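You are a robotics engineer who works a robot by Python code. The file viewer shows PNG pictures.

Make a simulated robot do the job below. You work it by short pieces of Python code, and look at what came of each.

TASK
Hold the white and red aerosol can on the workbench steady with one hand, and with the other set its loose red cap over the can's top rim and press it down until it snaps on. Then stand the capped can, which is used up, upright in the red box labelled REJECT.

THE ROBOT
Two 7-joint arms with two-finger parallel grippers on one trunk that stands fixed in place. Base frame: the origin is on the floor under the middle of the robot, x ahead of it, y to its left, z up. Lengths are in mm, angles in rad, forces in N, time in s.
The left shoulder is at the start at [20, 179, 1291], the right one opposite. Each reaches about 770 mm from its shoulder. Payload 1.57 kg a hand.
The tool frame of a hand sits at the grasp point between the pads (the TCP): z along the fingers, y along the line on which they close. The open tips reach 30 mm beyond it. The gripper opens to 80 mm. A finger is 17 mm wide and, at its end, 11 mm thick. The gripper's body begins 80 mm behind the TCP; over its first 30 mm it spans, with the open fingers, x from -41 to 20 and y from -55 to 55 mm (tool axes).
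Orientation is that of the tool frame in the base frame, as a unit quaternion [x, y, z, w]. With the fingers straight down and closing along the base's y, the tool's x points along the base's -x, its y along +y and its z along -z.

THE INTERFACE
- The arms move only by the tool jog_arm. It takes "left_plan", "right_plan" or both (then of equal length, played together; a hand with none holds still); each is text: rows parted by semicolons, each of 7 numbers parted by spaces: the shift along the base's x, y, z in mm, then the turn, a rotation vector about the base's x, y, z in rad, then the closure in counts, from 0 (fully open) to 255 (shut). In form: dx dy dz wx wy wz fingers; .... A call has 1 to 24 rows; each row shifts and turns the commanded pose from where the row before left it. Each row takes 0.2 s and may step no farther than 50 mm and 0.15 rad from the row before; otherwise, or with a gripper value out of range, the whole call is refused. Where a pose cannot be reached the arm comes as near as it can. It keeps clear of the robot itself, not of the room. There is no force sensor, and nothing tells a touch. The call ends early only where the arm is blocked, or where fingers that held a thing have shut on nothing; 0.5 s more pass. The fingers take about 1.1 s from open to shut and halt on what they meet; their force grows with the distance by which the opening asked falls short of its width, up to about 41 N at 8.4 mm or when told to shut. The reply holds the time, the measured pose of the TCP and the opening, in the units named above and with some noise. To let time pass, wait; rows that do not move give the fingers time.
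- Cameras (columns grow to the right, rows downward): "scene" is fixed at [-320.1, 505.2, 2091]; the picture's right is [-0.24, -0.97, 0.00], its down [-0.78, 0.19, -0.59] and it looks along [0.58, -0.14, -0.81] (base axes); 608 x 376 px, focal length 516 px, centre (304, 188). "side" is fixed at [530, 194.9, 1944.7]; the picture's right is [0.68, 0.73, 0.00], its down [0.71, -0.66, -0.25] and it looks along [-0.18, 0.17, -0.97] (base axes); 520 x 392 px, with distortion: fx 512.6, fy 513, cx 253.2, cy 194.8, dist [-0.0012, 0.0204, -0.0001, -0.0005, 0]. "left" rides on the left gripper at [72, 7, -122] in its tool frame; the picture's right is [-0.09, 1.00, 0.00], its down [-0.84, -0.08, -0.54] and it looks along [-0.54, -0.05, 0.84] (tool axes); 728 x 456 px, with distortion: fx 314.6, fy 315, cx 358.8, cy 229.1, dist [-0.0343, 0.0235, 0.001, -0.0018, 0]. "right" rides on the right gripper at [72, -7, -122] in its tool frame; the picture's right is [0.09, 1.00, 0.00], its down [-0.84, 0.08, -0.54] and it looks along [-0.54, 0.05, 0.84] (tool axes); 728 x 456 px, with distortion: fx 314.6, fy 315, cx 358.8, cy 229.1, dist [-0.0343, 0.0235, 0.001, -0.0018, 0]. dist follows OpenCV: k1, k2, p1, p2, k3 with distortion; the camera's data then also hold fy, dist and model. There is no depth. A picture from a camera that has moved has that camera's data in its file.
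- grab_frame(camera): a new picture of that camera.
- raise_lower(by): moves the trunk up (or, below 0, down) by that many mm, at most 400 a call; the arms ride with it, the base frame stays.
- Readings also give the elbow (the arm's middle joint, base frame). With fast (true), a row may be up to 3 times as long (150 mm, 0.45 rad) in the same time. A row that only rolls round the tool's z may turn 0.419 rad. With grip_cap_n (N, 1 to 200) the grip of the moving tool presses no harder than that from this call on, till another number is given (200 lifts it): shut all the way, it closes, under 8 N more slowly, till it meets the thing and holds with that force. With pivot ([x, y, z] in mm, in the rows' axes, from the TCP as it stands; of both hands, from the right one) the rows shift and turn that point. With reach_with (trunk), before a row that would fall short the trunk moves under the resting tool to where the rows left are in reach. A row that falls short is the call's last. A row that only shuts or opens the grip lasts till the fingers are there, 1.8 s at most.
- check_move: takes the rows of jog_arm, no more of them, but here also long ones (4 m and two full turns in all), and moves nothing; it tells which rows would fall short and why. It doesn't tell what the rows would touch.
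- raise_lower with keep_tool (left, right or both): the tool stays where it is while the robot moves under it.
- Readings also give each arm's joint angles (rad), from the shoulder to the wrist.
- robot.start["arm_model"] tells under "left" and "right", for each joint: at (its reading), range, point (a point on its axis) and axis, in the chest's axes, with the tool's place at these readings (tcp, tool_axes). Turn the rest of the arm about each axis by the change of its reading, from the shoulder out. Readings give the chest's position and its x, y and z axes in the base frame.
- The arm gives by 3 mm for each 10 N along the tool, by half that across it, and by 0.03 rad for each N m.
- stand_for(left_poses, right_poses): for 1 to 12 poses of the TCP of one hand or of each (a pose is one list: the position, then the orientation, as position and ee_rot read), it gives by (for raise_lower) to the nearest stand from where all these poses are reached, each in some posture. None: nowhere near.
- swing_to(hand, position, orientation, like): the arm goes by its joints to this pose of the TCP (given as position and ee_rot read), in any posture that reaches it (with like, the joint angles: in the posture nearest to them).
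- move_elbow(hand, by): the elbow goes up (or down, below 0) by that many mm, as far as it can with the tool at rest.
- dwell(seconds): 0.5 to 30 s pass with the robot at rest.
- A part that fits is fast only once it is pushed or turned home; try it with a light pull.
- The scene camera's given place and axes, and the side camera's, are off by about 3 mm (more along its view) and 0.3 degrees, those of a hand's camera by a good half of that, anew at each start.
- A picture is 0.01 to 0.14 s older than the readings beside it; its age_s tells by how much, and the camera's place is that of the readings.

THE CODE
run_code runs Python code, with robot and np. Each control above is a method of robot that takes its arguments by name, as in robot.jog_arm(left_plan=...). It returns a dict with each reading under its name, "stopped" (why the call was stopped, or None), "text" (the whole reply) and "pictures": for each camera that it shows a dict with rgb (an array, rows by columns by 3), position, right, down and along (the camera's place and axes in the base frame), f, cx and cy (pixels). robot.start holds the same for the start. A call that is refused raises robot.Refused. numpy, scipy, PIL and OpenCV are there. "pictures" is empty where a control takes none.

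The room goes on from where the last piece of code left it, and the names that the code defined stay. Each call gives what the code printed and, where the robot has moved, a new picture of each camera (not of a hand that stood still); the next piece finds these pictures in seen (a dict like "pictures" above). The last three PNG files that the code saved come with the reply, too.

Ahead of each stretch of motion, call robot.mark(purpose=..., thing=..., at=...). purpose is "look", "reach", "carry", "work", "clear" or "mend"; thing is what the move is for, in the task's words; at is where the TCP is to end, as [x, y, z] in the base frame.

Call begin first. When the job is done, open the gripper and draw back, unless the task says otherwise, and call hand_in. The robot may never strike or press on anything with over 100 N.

Request:
begin()

```text
The code runs in /workdir/runs/start0.
t: 0.0
left_position: [356.6, 387.8, 1300.0]
left_ee_rot: [-0.001, 1.0, 0.001, 0.0]
left_grip_width: 79.9
left_joint angles: [-0.26, 2.204, 0.41, 1.477, 2.173, -1.7, 0.162]
left_elbow: [91.5, 408.5, 1461.7]
right_position: [399.3, 38.0, 1262.8]
right_ee_rot: [0.0, 1.0, 0.0, 0.0]
right_grip_width: 80.0
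right_joint angles: [1.901, 0.157, -1.395, 1.346, -1.292, 1.857, -1.883]
right_elbow: [294.5, -196.6, 1390.9]
trunk travel left (down, up): [-344.0, 226.0]
chest position: [-1.0, 0.7, 1291.6]
chest axes: [[1.0, 0.0, 0.0], [0.0, 1.0, 0.0], [0.0, 0.0, 1.0]]
at 0 s; pictures: scene, right, left, side
```

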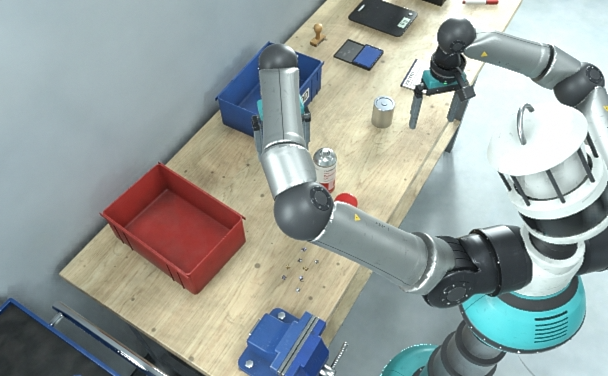

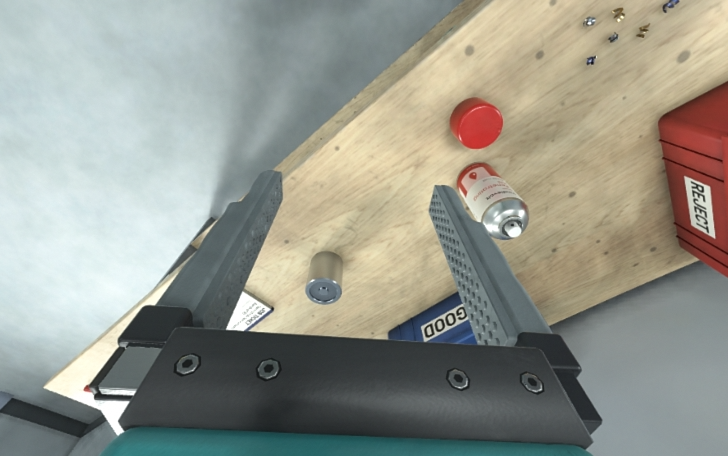

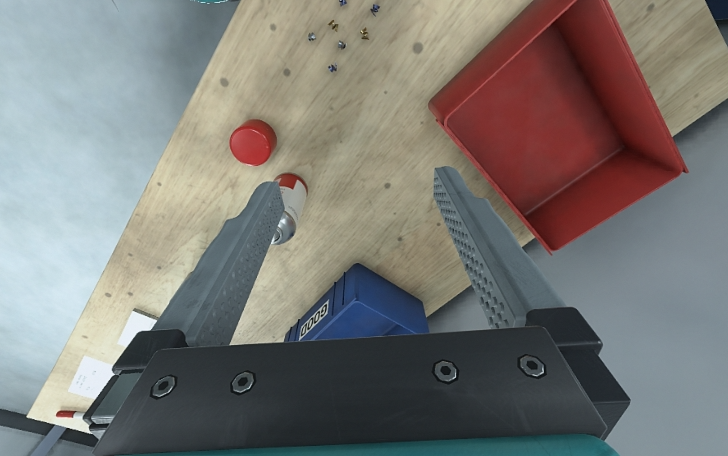

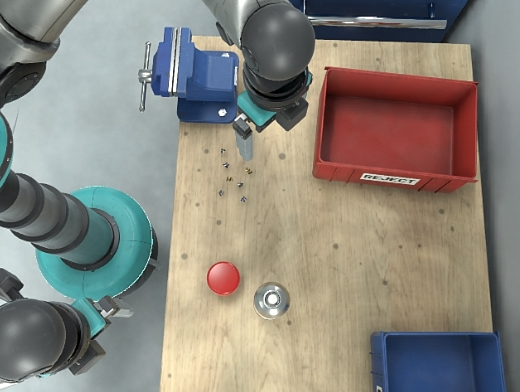

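```python
import cv2, json
from PIL import Image
S=robot.start
print(S.keys())
print(S['text'])
P=S['pictures']
for k,v in P.items():
    print(k,{a:(b if a!='rgb' else b.shape) for a,b in v.items()})
print(S['arm_model'])
def up(pic,box,s,name):
    x0,y0,x1,y1=box
    im=pic['rgb'][y0:y1,x0:x1]
    im=cv2.resize(im,None,fx=s,fy=s,interpolation=cv2.INTER_CUBIC)
    Image.fromarray(im).save(name)
up(P['side'],(190,240,310,340),8,'a.png')
up(P['right'],(430,80,560,260),6,'b.png')
up(P['scene'],(290,130,380,230),9,'c.png')
```

```text
dict_keys(['stopped', 'text', 't', 'left_position', 'left_ee_rot', 'left_grip_width', 'left_joint angles', 'left_elbow', 'right_position', 'right_ee_rot', 'right_grip_width', 'right_joint angles', 'right_elbow', 'trunk travel left (down, up)', 'chest position', 'chest axes', 'pictures', 'arm_model'])
t: 0.0
left_position: [356.6, 387.8, 1300.0]
left_ee_rot: [-0.001, 1.0, 0.001, 0.0]
left_grip_width: 79.9
left_joint angles: [-0.26, 2.204, 0.41, 1.477, 2.173, -1.7, 0.162]
left_elbow: [91.5, 408.5, 1461.7]
right_position: [399.3, 38.0, 1262.8]
right_ee_rot: [0.0, 1.0, 0.0, 0.0]
right_grip_width: 80.0
right_joint angles: [1.901, 0.157, -1.395, 1.346, -1.292, 1.857, -1.883]
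right_elbow: [294.5, -196.6, 1390.9]
trunk travel left (down, up): [-344.0, 226.0]
chest position: [-1.0, 0.7, 1291.6]
chest axes: [[1.0, 0.0, 0.0], [0.0, 1.0, 0.0], [0.0, 0.0, 1.0]]
scene {'position': array([-320.1,  505.2, 2091. ]), 'right': array([-0.2361, -0.9717,  0.    ]), 'down': array([-0.7833,  0.1903, -0.5919]), 'along': array([ 0.5751, -0.1398, -0.806 ]), 'f': 516.5, 'cx': 304.0, 'cy': 188.0, 'age_s': 0.035, 'rgb': (376, 608, 3)}
right {'position': array([ 328.5,   29.5, 1385.2]), 'right': array([-9.340e-02,  9.957e-01, -9.000e-04]), 'down': array([0.8366, 0.0789, 0.5421]), 'along': array([ 0.5398,  0.0499, -0.8403]), 'f': 314.6, 'cx': 358.8, 'cy': 229.1, 'fy': 315.0, 'dist': array([-0.0343,  0.0235,  0.001 , -0.0018,  0.    ]), 'model': 'radial', 'age_s': 0.027, 'rgb': (456, 728, 3)}
left {'position': array([ 284. ,  393.3, 1421.9]), 'right': array([ 9.220e-02,  9.958e-01, -6.000e-04]), 'down': array([ 0.836 , -0.0771,  0.5431]), 'along': array([ 0.5408, -0.0506, -0.8396]), 'f': 314.6, 'cx': 358.8, 'cy': 229.1, 'fy': 315.0, 'dist': array([-0.0343,  0.0235,  0.001 , -0.0018,  0.    ]), 'model': 'radial', 'age_s': 0.03, 'rgb': (456, 728, 3)}
side {'position': array([ 530. ,  194.9, 1944.7]), 'right': array([0.6827, 0.7307, 0.    ]), 'down': array([ 0.7083, -0.6618, -0.2457]), 'along': array([-0.1795,  0.1677, -0.9694]), 'f': 512.6, 'cx': 253.2, 'cy': 194.8, 'fy': 513.0, 'dist': array([-0.0012,  0.0204, -0.0001, -0.0005,  0.    ]), 'model': 'radial', 'age_s': 0.024, 'rgb': (392, 520, 3)}
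{'left': {'at': [-0.25918, 2.20383, 0.41015, 1.47672, 2.17346, -1.70013, 0.16144], 'range': [[-1.15192, 2.96706], [-0.40143, 2.56563], [-2.56563, 2.56563], [0.03491, 2.51327], [-2.86234, 2.86234], [-2.00713, 2.00713], [-3.00197, 3.00197]], 'point': [[20.0, 113.2, 0.0], [20.0, 179.2, 0.0], [33.2, 249.7, 50.0], [91.6, 407.3, 168.7], [177.5, 417.0, 195.7], [356.4, 387.9, 219.3], [356.4, 387.9, 164.3]], 'axis': [[0.0, -1.0, 0.0], [0.9666, 0.0, -0.2563], [-0.1516, -0.8062, -0.5719], [0.1959, 0.5425, -0.8169], [-0.9788, 0.1592, -0.129], [-0.1605, -0.987, -0.0002], [-0.0002, -0.0001, 1.0]], 'slides': [False, False, False, False, False, False, False], 'tcp': [356.4, 387.9, 9.3], 'tool_axes': [[-1.0, -0.0003, -0.0002], [-0.0003, 1.0, 0.0001], [0.0002, 0.0001, -1.0]]}, 'right': {'at': [1.90084, 0.15708, -1.39417, 1.34565, -1.29224, 1.85686, -1.88321], 'range': [[-1.15192, 2.96706], [-0.40143, 2.56563], [-2.56563, 2.56563], [0.03491, 2.51327], [-2.86234, 2.86234], [-2.00713, 2.00713], [-3.00197, 3.00197]], 'point': [[20.0, -113.2, 0.0], [20.0, -179.2, 0.0], [101.6, -192.9, 28.0], [294.6, -197.2, 99.3], [345.2, -129.2, 131.1], [399.1, 37.7, 182.6], [399.1, 37.7, 127.6]], 'axis': [[0.0, -1.0, 0.0], [0.3241, 0.0, -0.946], [0.9344, -0.1564, 0.3201], [-0.345, -0.1736, 0.9224], [0.295, 0.9129, 0.2821], [-0.9515, 0.3075, 0.0], [0.0, 0.0, -1.0]], 'slides': [False, False, False, False, False, False, False], 'tcp': [399.1, 37.7, -27.4], 'tool_axes': [[-1.0, 0.0001, 0.0], [0.0001, 1.0, 0.0], [0.0, 0.0, -1.0]]}}
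at 0 s; pictures: a.png, b.png, c.png
```

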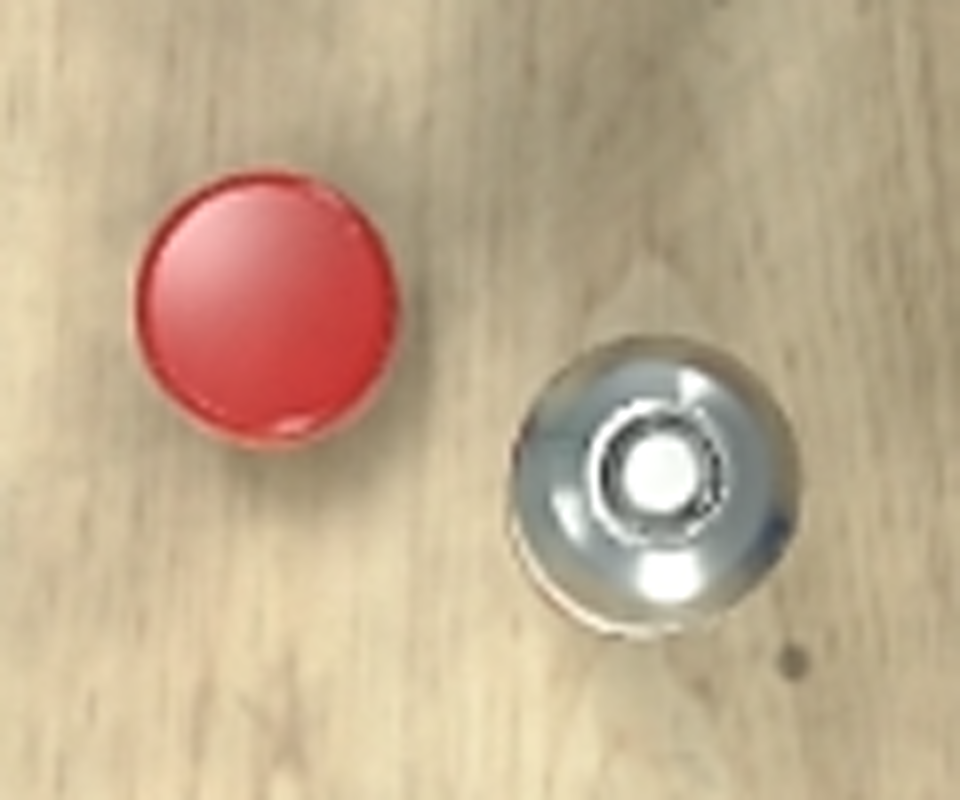

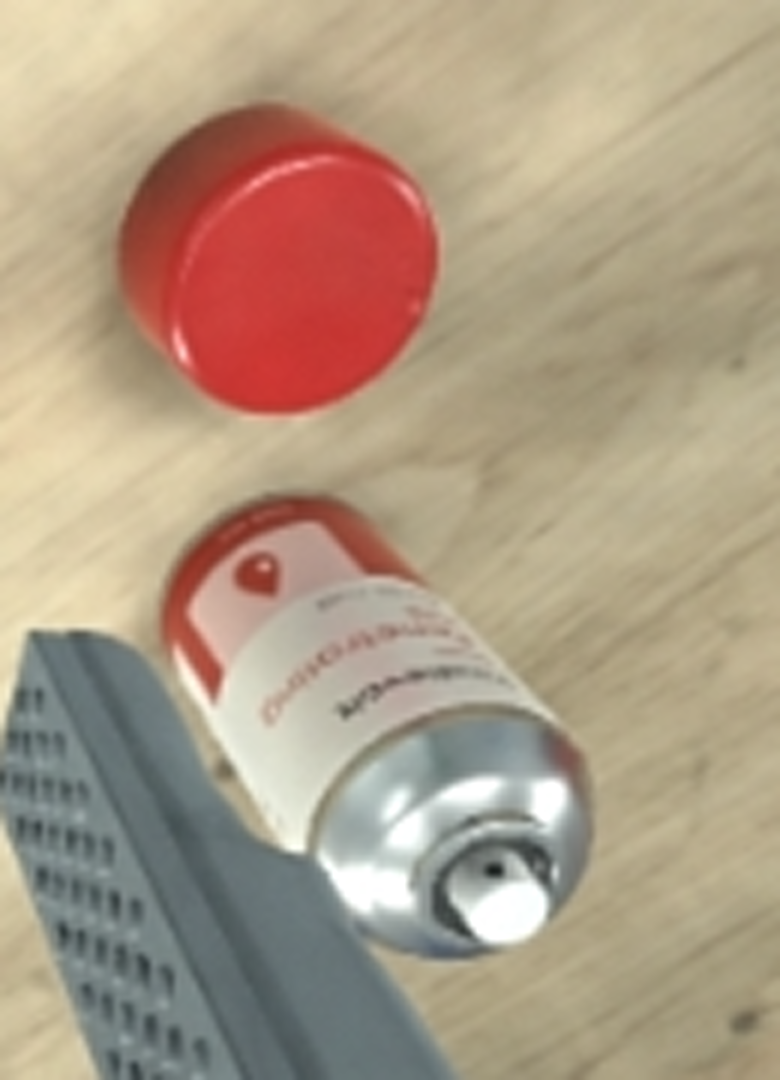

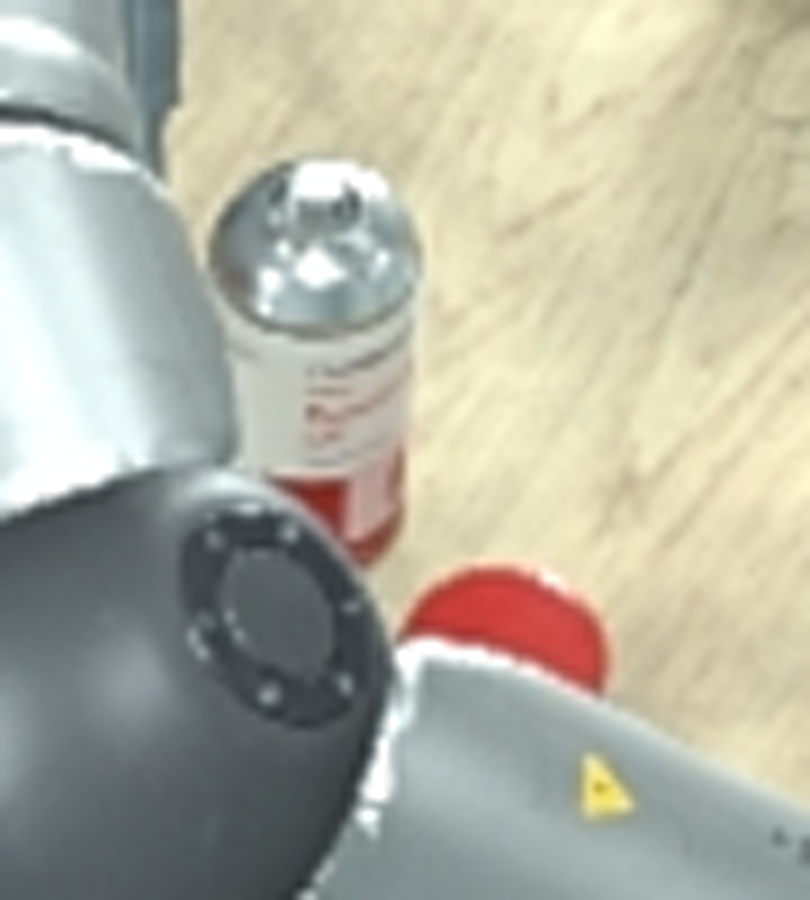

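```python
from scipy.spatial.transform import Rotation as Rot
from scipy.optimize import least_squares
np.set_printoptions(precision=3,suppress=True,linewidth=160)
def KD(p):
    K=np.array([[p['f'],0,p['cx']],[0,p.get('fy',p['f']),p['cy']],[0,0,1.]])
    return K,np.array(p.get('dist',np.zeros(5)),float)
def CR(p): return np.array([p['right'],p['down'],p['along']],float)
def ray(p,uv):
    K,D=KD(p)
    n=cv2.undistortPoints(np.array(uv,float).reshape(-1,1,2),K,D).reshape(2)
    d=CR(p).T@np.array([n[0],n[1],1.]); return np.array(p['position'],float),d/np.linalg.norm(d)
def proj(p,X):
    K,D=KD(p)
    X=np.array(X,float).reshape(-1,3)
    c=(X-np.array(p['position']))@CR(p).T
    uv,_=cv2.projectPoints(c,np.zeros(3),np.zeros(3),K,D)
    return uv.reshape(-1,2)
def tri(obs):
    A=np.zeros((3,3));b=np.zeros(3)
    for p,uv in obs:
        o,d=ray(p,uv);M=np.eye(3)-np.outer(d,d);A+=M;b+=M@o
    X=np.linalg.solve(A,b)
    return X,[ (proj(p,X)[0]-uv).round(1) for p,uv in obs]
def onz(p,uv,z):
    o,d=ray(p,uv); return o+d*(z-o[2])/d[2]
def U(box,s,xy): return (box[0]+(xy[0]+.5)/s-.5, box[1]+(xy[1]+.5)/s-.5)
bs=(190,240);br=(430,80);bc=(290,130)
print('nozzle',tri([(P['side'],U(bs,8,(661,474))),(P['right'],U(br,6,(508,913))),(P['scene'],U(bc,9,(320,180)))]))
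print('captop',tri([(P['side'],U(bs,8,(267,305))),(P['right'],U(br,6,(303,282))),(P['left'],(250,146))]))
print('knot1',tri([(P['side'],(289,322.5)),(P['right'],(467,208))]))
up(P['left'],(210,100,340,260),6,'a.png')
up(P['left'],(180,0,480,200),4,'b.png')
up(P['side'],(160,120,400,340),5,'c.png')
```

```text
nozzle (array([ 522.173,  244.44 , 1060.819]), [array([-0.7,  1.8]), array([ 2.1, -0. ]), array([-0.3,  0.4])])
captop (array([425.882, 210.33 , 940.95 ]), [array([-0.6,  1. ]), array([ 1.3, -1.5]), array([0.8, 0.9])])
knot1 (array([577.013, 247.564, 898.451]), [array([-0.2,  1.5]), array([ 1.5, -0.8])])
at 0 s; pictures: a.png, b.png, c.png
```

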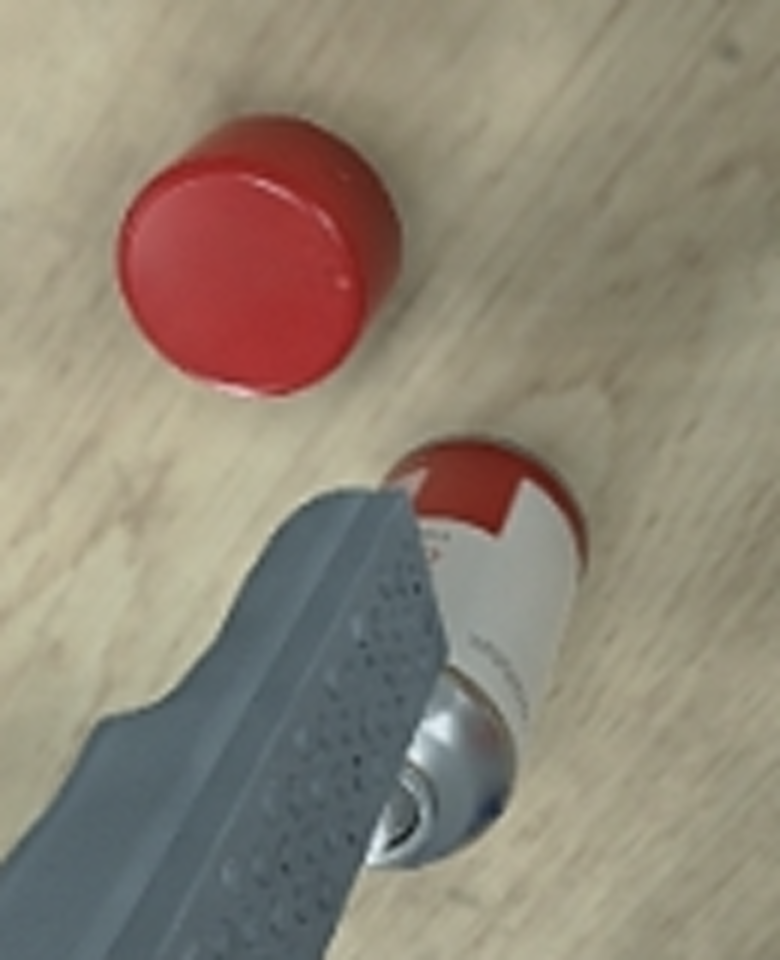

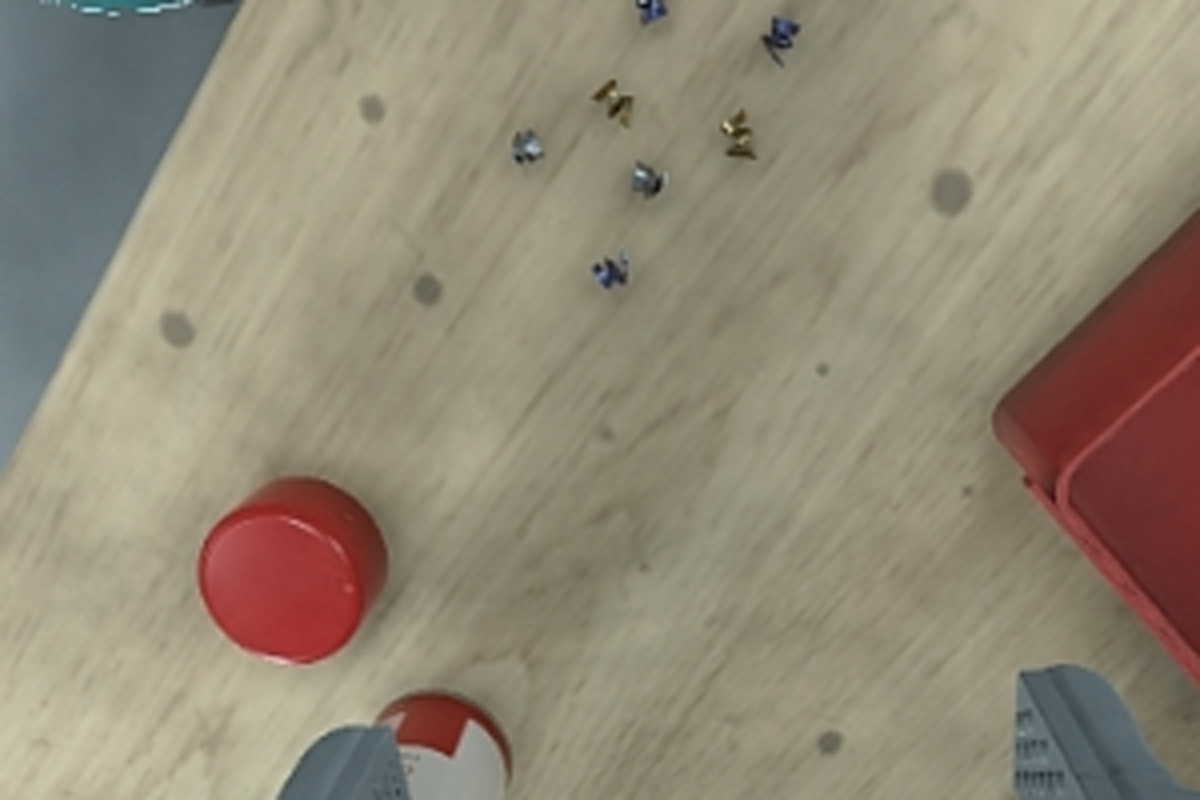

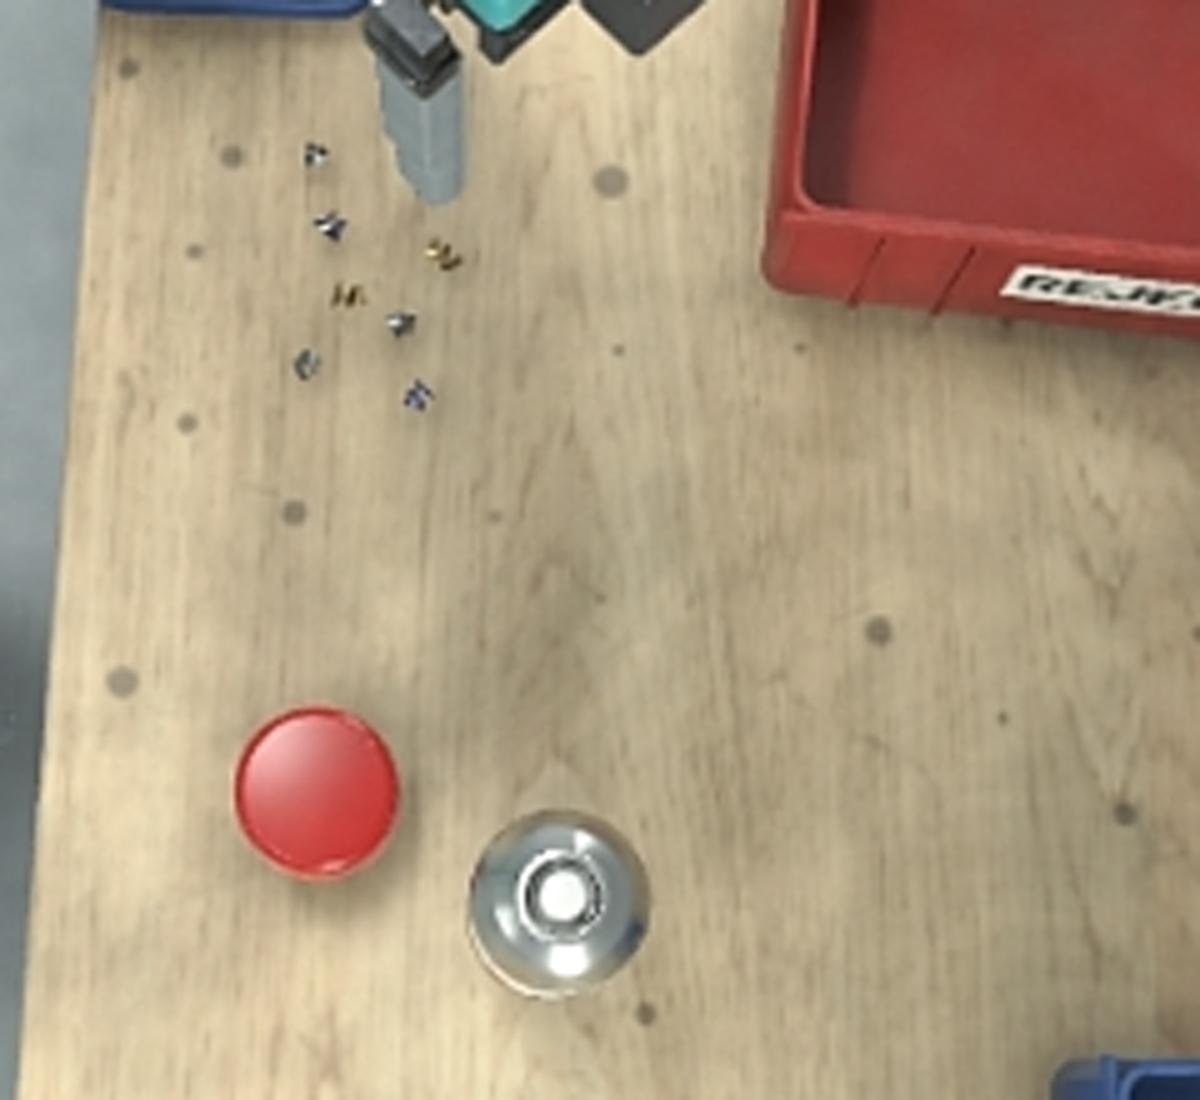

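```python
def blob(p,uv,r=6,it=3):
    g=cv2.cvtColor(p['rgb'],cv2.COLOR_RGB2GRAY).astype(np.float32)
    d=cv2.GaussianBlur(g,(0,0),r*0.9)-cv2.GaussianBlur(g,(0,0),r*0.3)
    x,y=int(round(uv[0])),int(round(uv[1]))
    R=4
    if x<R+2 or y<R+2 or x>=g.shape[1]-R-2 or y>=g.shape[0]-R-2: return None,0
    w=d[y-R:y+R+1,x-R:x+R+1]
    j,i=np.unravel_index(np.argmax(w),w.shape)
    if i in(0,2*R) or j in (0,2*R): return None,0
    X,Y=x-R+i,y-R+j
    dx=(d[Y,X-1]-d[Y,X+1])/(2*(d[Y,X-1]-2*d[Y,X]+d[Y,X+1]))
    dy=(d[Y-1,X]-d[Y+1,X])/(2*(d[Y-1,X]-2*d[Y,X]+d[Y+1,X]))
    return np.array([X+dx,Y+dy]),float(d[Y,X])
kn_side=[U((160,120),5,xy) for xy in [(128,68),(231,156),(610,181),(186,423),(294,513),(121,682),(878,631),(1125,813),(645,1014),(194,251),(618,350),(1003,718)]]
knots=[]
for uv in kn_side:
    u,s=blob(P['side'],uv,4)
    X=onz(P['side'],u,900)
    o={'side':u}
    line=f"{X.round(0)} side {s:.0f}"
    for c in ['left','right','scene']:
        q=proj(P[c],X)[0]
        u2,s2=blob(P[c],q,3.5 if c=='scene' else 6)
        line+=f" | {c} {q.round(0)} {None if u2 is None else (u2-q).round(1)} {s2:.0f}"
        if u2 is not None: o[c]=u2
    print(line); knots.append((X,o))
for c in ['left','right','scene']:
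    im=cv2.resize(P[c]['rgb'],None,fx=2,fy=2,interpolation=cv2.INTER_CUBIC)
    for i,(X,o) in enumerate(knots):
        if c in o:
            q=(o[c]*2+.5).astype(int); cv2.circle(im,tuple(int(a) for a in q),14,(255,0,255),1); cv2.putText(im,str(i),(int(q[0])+14,int(q[1])),0,.5,(255,0,0),1)
    Image.fromarray(im).save(c+'_k.png')
```

```text
[135. 362. 900.] side 23 | left [ 319. -123.] None 0 | right [ 727. -192.] None 0 | scene [317. 321.] [ 2.5 -0.6] 32
[196. 368. 900.] side 30 | left [332. -52.] None 0 | right [675. -85.] None 0 | scene [309. 299.] [ 1.5 -1.3] 33
[315. 478. 900.] side 29 | left [419.  47.] [-1.8  0.4] 24 | right [690.  53.] None 0 | scene [256. 267.] [ 1.2 -1.2] 36
[271. 276. 900.] side 29 | left [275.  26.] [-2.1  0.7] 25 | right [558.  -3.] None 0 | scene [336. 265.] [ 1.3 -1.4] 23
[330. 283. 900.] side 29 | left [288.  72.] [-2.1  0.4] 25 | right [544.  51.] None 0 | scene [328. 246.] None 0
[334. 184. 900.] side 33 | left [226.  82.] [-1.8  0.5] 28 | right [473.  47.] None 0 | scene [363. 237.] [ 1.3 -2.7] 4
[531. 425. 900.] side 33 | left [389. 185.] [-2.   0.3] 26 | right [575. 193.] [-3.9  1. ] 30 | scene [261. 196.] [ 1.3 -1.2] 33
[650. 445. 900.] side 28 | left [401. 238.] [-1.8  0.5] 19 | right [557. 249.] [-3.3  0.6] 21 | scene [246. 166.] [ 1.3 -1.2] 24
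[575. 249. 900.] side 32 | left [298. 214.] None 0 | right [470. 207.] None 0 | scene [317. 173.] None 0
[217. 328. 900.] side 20 | left [304. -27.] None 0 | right [625. -59.] None 0 | scene [322. 288.] [ 1.3 -1.4] 19
[372. 430. 900.] side 11 | left [388.  92.] [-2.2  0.5] 8 | right [630.  95.] None 0 | scene [270. 244.] [ 1.3 -1.3] 7
[590. 437. 900.] side 12 | left [396. 213.] [-1.6  0.2] 3 | right [567. 223.] None 0 | scene [253. 181.] [ 1.3 -1. ] 5
at 0 s; pictures: left_k.png, right_k.png, scene_k.png
```

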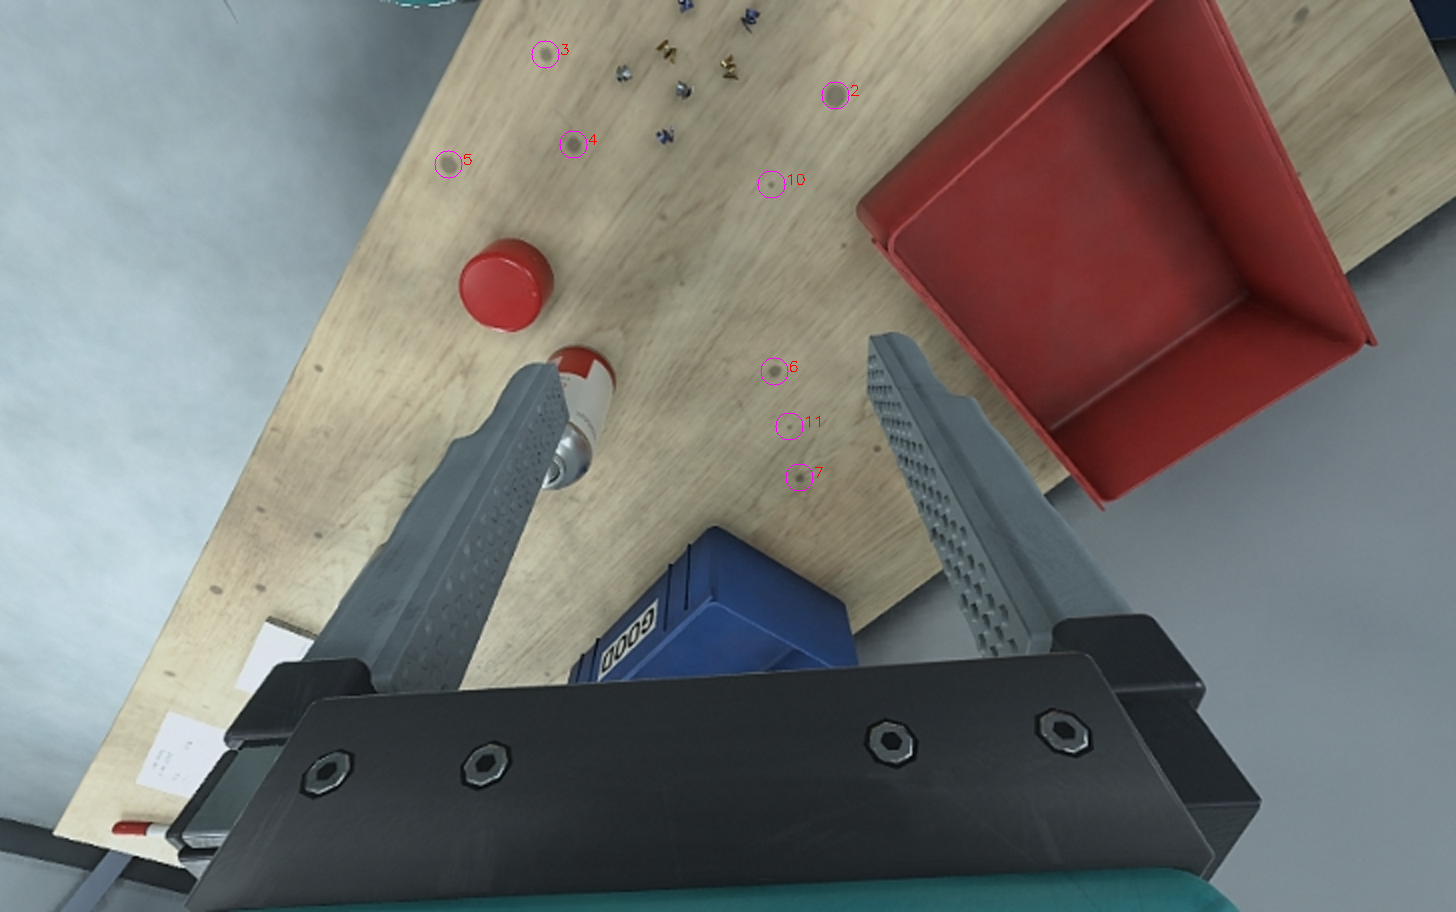

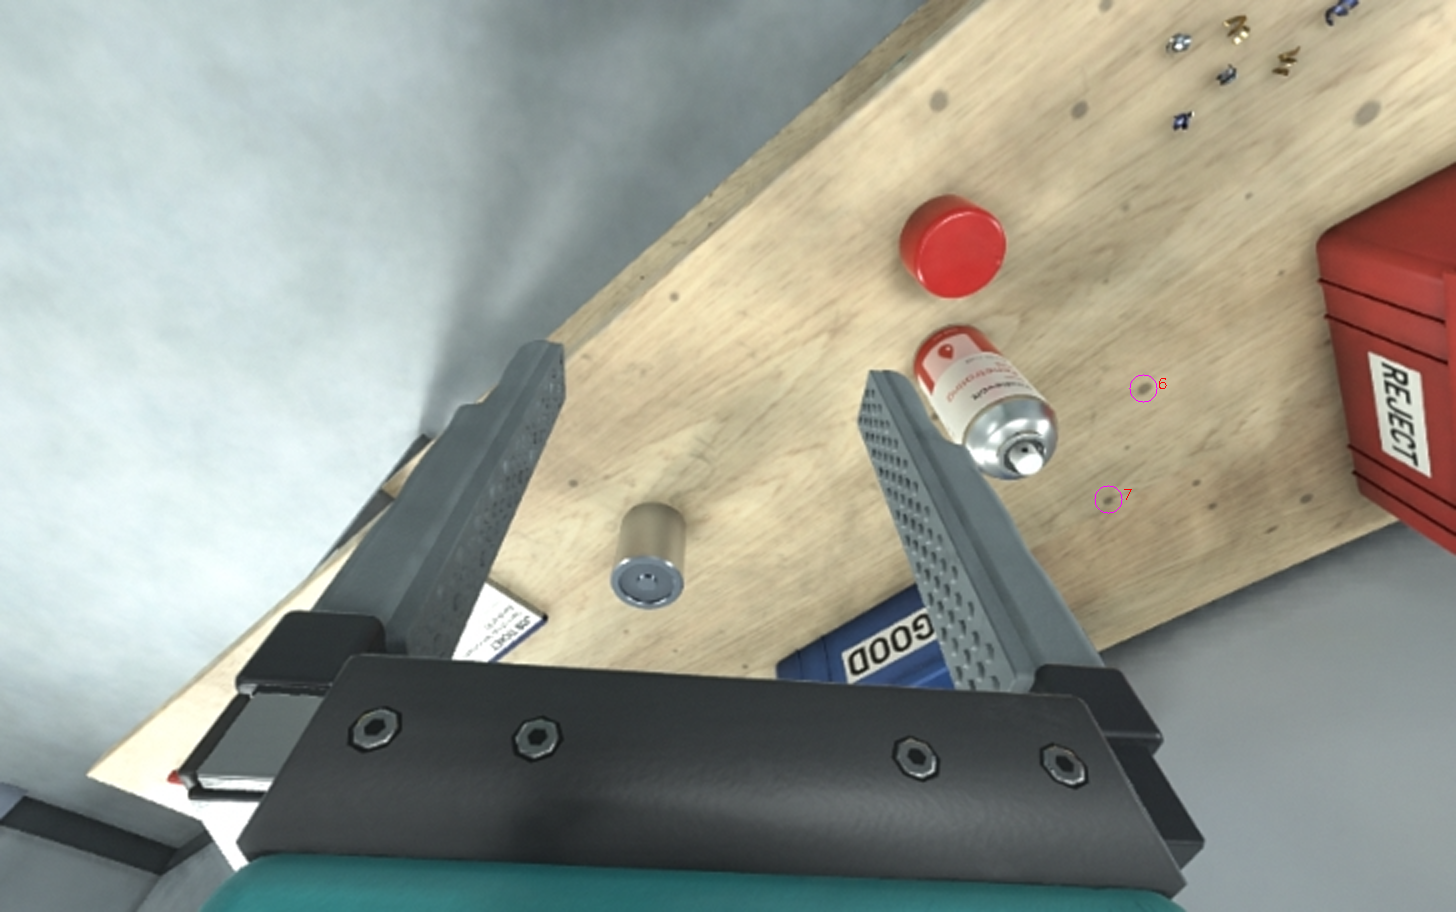

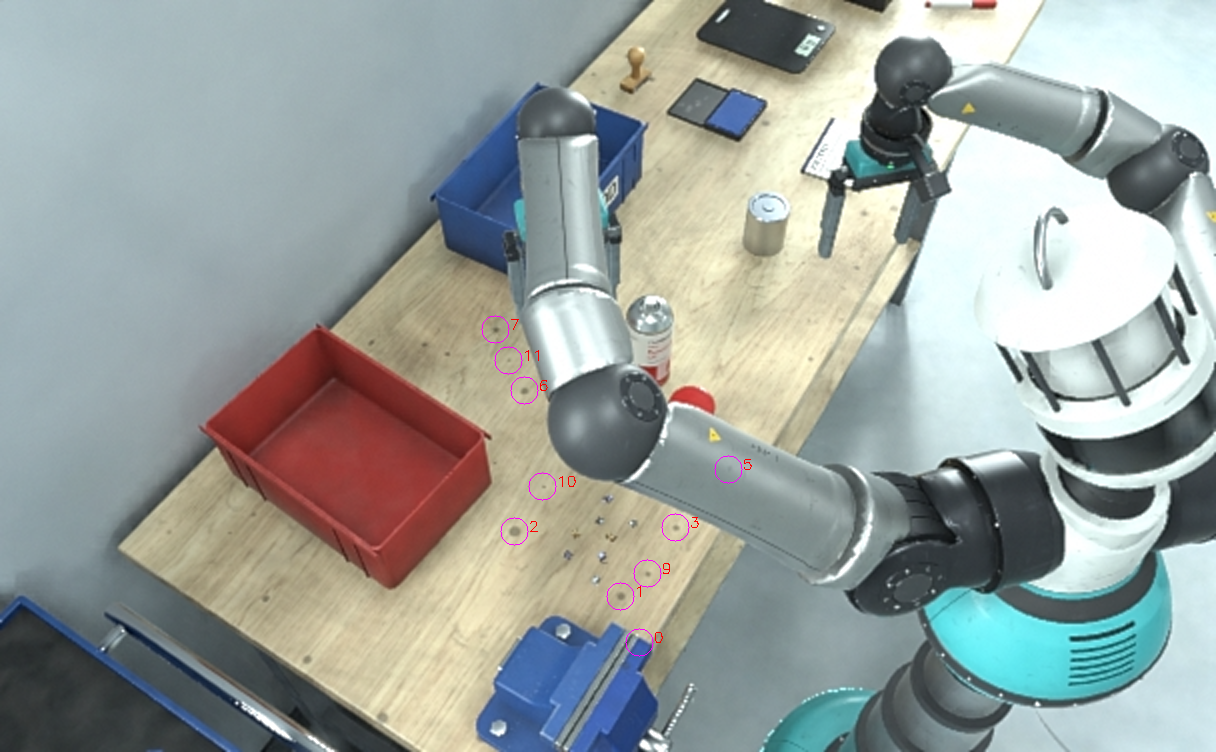

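```python
for i,uv in {2:(683.5,56),4:(539.5,54.5),5:(469,50),10:(624,97.5),3:(552.5,2)}.items():
    u,s=blob(P['right'],uv,6)
    print(i,u,s)
    if u is not None: knots[i][1]['right']=u
knots[0][1].pop('scene');knots[5][1].pop('scene')
CAMS=['side','scene','left','right']
def adj(p,e):
    # e: shift in camera axes (3), turn in camera axes (3)
    q=dict(p);R=CR(p)
    U_,_,Vt=np.linalg.svd(R);R=U_@Vt
    q['position']=np.array(p['position'])+R.T@e[:3]
    R2=(R.T@Rot.from_rotvec(e[3:]).as_matrix()).T
    q['right'],q['down'],q['along']=R2
    return q
OBS=[]  # (cam, pic, point name, uv, sigma)
PT={}
for i,(X,o) in enumerate(knots):
    if len(o)>1:
        PT['k%d'%i]=X
        for c,u in o.items(): OBS.append((c,P[c],'k%d'%i,u,.25))
PT['noz']=np.array([522,244,1061.])
OBS+= [('side',P['side'],'noz',np.array(U(bs,8,(661,474))),.4),('right',P['right'],'noz',np.array(U(br,6,(508,913))),.4),('scene',P['scene'],'noz',np.array(U(bc,9,(320,180))),.7)]
def BA():
    global E,ZB
    names=list(PT)
    def res(x):
        E={c:x[6*i:6*i+6] for i,c in enumerate(CAMS)}
        zb=x[24];pts={n:x[25+3*i:28+3*i] for i,n in enumerate(names)}
        r=[]
        for c in CAMS:
            k=1 if c in('side','scene') else .55
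            r+=list(E[c][:3]/(np.array([2,2,3.5])*k))+list(E[c][3:]/(np.radians(.25)*k))
        for n in names:
            if n[0]=='k': r.append((pts[n][2]-zb)/.05)
        for c,p,n,u,s in OBS: r+=list((proj(adj(p,E[c]),pts[n])[0]-u)/s)
        return np.array(r)
    x0=np.r_[np.zeros(24),900,np.concatenate([PT[n] for n in names])]
    sol=least_squares(res,x0,x_scale=np.r_[np.tile([1,1,1,.002,.002,.002],4),np.ones(len(x0)-24)],loss='soft_l1',f_scale=2.5)
    x=sol.x;E={c:x[6*i:6*i+6] for i,c in enumerate(CAMS)};ZB=x[24]
    sd=np.sqrt(np.diag(np.linalg.inv(sol.jac.T@sol.jac)))
    for i,n in enumerate(names): PT[n]=x[25+3*i:28+3*i]
    for c in CAMS: print(c,E[c][:3],np.degrees(E[c][3:]))
    print('zb',ZB,sd[24],'rms',np.sqrt(np.mean(sol.fun**2)),'noz',PT['noz'],sd[25:28])
BA()
A={c:adj(P[c],E[c]) for c in CAMS}
print('captop',tri([(A['side'],U(bs,8,(267,305))),(A['right'],U(br,6,(303,282))),(A['left'],U((210,100),6,(243,280)))]))
# box rim corners
for n,o in {'nearR':[('side',(319.5,161)),('left',(443.5,124)),('scene',(242.5,216))],'farR':[('side',(476.5,178)),('left',(552,251)),('scene',(160,164))],'farL':[('side',(477,83)),('left',(684,171)),('scene',(103,213))],'nearL':[('side',(327,69)),('scene',(187,276))]}.items():
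    print(n,tri([(A[c],u) for c,u in o]))
print('tin',tri([(A['right'],(323.5,291)),(A['scene'],(383.5,103.5))]))
print('blue',tri([(A['left'],(356,301)),(A['side'],(383,333))]))
print('vise',tri([(A['scene'],(322,319)),(A['side'],(172,93))]))
```

```text
2 [681.28   58.067] 26.952865600585938
4 [539.105  54.643] 29.384307861328125
5 [468.966  50.148] 32.71063232421875
10 [624.071  97.742] 9.2899169921875
3 None 0
side [-0.202  0.933  0.926] [-0.121 -0.034  0.012]
scene [-0.064  0.18   0.85 ] [-0.111 -0.054  0.024]
left [ 0.572 -0.074  2.118] [ 0.023  0.035 -0.002]
right [-0.291  0.02  -3.787] [ 0.157  0.037 -0.022]
zb 897.6439407788356 2.7278713755413353 rms 0.596140923296514 noz [ 522.391  245.004 1058.264] [1.401 1.311 2.728]
captop (array([426.061, 210.295, 938.859]), [array([-0.1, -0.3]), array([-0.4,  0.1]), array([0.1, 0.2])])
nearR (array([ 397.168,  490.134, 1015.768]), [array([-0. , -0.1]), array([-0.8, -0.2]), array([-0.4, -0.1])])
farR (array([ 620.863,  680.986, 1010.016]), [array([-2.4,  0.5]), array([-0.8,  0.1]), array([-1.8, -0.7])])
farL (array([ 493.243,  829.968, 1011.968]), [array([-1.8,  0.4]), array([-0.9,  0.3]), array([-1.4, -0.6])])
nearL (array([ 269.258,  640.988, 1006.833]), [array([ 0.2, -0.1]), array([0.2, 0.1])])
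tin (array([727.231,   3.296, 973.72 ]), [array([ 0.1, -0.4]), array([-0. , -0.3])])
blue (array([ 696.71 ,  349.756, 1016.407]), [array([-0.6, -0.2]), array([ 0.6, -0.3])])
vise (array([  96.019,  371.702, 1011.597]), [array([-3. , -0.4]), array([-3.2,  1.2])])
at 0 s; pictures: none, as the robot has not moved
```

```python
from scipy.ndimage import map_coordinates
from scipy.spatial import ConvexHull
def circ(c,r,z,n=90):
    t=np.linspace(0,2*np.pi,n,endpoint=False)
    return np.c_[c[0]+r*np.cos(t),c[1]+r*np.sin(t),np.full(n,z)]
def redcontour(p,seed,R=40,s=6,th=None):
    x0,y0=max(0,int(seed[0]-R)),max(0,int(seed[1]-R))
    im=p['rgb'][y0:y0+2*R,x0:x0+2*R].astype(np.float32)
    im=cv2.resize(im,None,fx=s,fy=s,interpolation=cv2.INTER_CUBIC)
    f=(im[...,0]-im[...,1])/(im[...,0]+im[...,1]+1)
    m=(f>(th or .22)).astype(np.uint8)
    cs,_=cv2.findContours(m,cv2.RETR_EXTERNAL,cv2.CHAIN_APPROX_NONE)
    c=max(cs,key=cv2.contourArea).reshape(-1,2)
    return (c+.5)/s-.5+[x0,y0]
def hulld(uv,pts):
    h=ConvexHull(uv);return (pts@h.equations[:,:2].T+h.equations[:,2]).max(1)
CC={c:redcontour(P[c],proj(A[c],[426,210,920])[0],32)[::6] for c in ['side','left','right']}
def capm(x): return np.r_[circ(x,x[2],x[3]),circ(x,x[5],x[4]-3),circ(x,x[5]-1,x[4]-1),circ(x,x[5]-3,x[4])]
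sol=least_squares(lambda x:np.concatenate([hulld(proj(A[c],capm(x)),CC[c]) for c in CC]),[426,210,32,898,939,32],loss='soft_l1',f_scale=.3,diff_step=1e-4)
print(sol.x,np.std(sol.fun))
def over(p,box,s,curves,name=None):
    x0,y0,x1,y1=box
    im=cv2.resize(p['rgb'][y0:y1,x0:x1],None,fx=s,fy=s,interpolation=cv2.INTER_CUBIC).copy()
    for cu in curves:
        for q in proj(p,cu):
            cv2.circle(im,(int(round((q[0]-x0+.5)*s-.5)),int(round((q[1]-y0+.5)*s-.5))),1,(0,255,0),-1)
    if name: Image.fromarray(im).save(name)
    return im
can=PT['noz'][:2].copy()
cur=[circ(sol.x,sol.x[2],sol.x[3]),circ(sol.x,sol.x[5],sol.x[4]-3),circ(can,32.5,ZB),circ(can,32.5,1025),circ(can,8,1058.3)]
over(A['right'],(430,80,560,260),6,cur,'a.png');over(A['left'],(210,100,340,260),6,cur,'b.png');over(A['scene'],(290,130,380,230),9,cur,'c.png');
```

```text
[426.116 209.864  30.834 895.512 941.765  31.884] 0.2930798698523252
at 0 s; pictures: a.png, b.png, c.png
```

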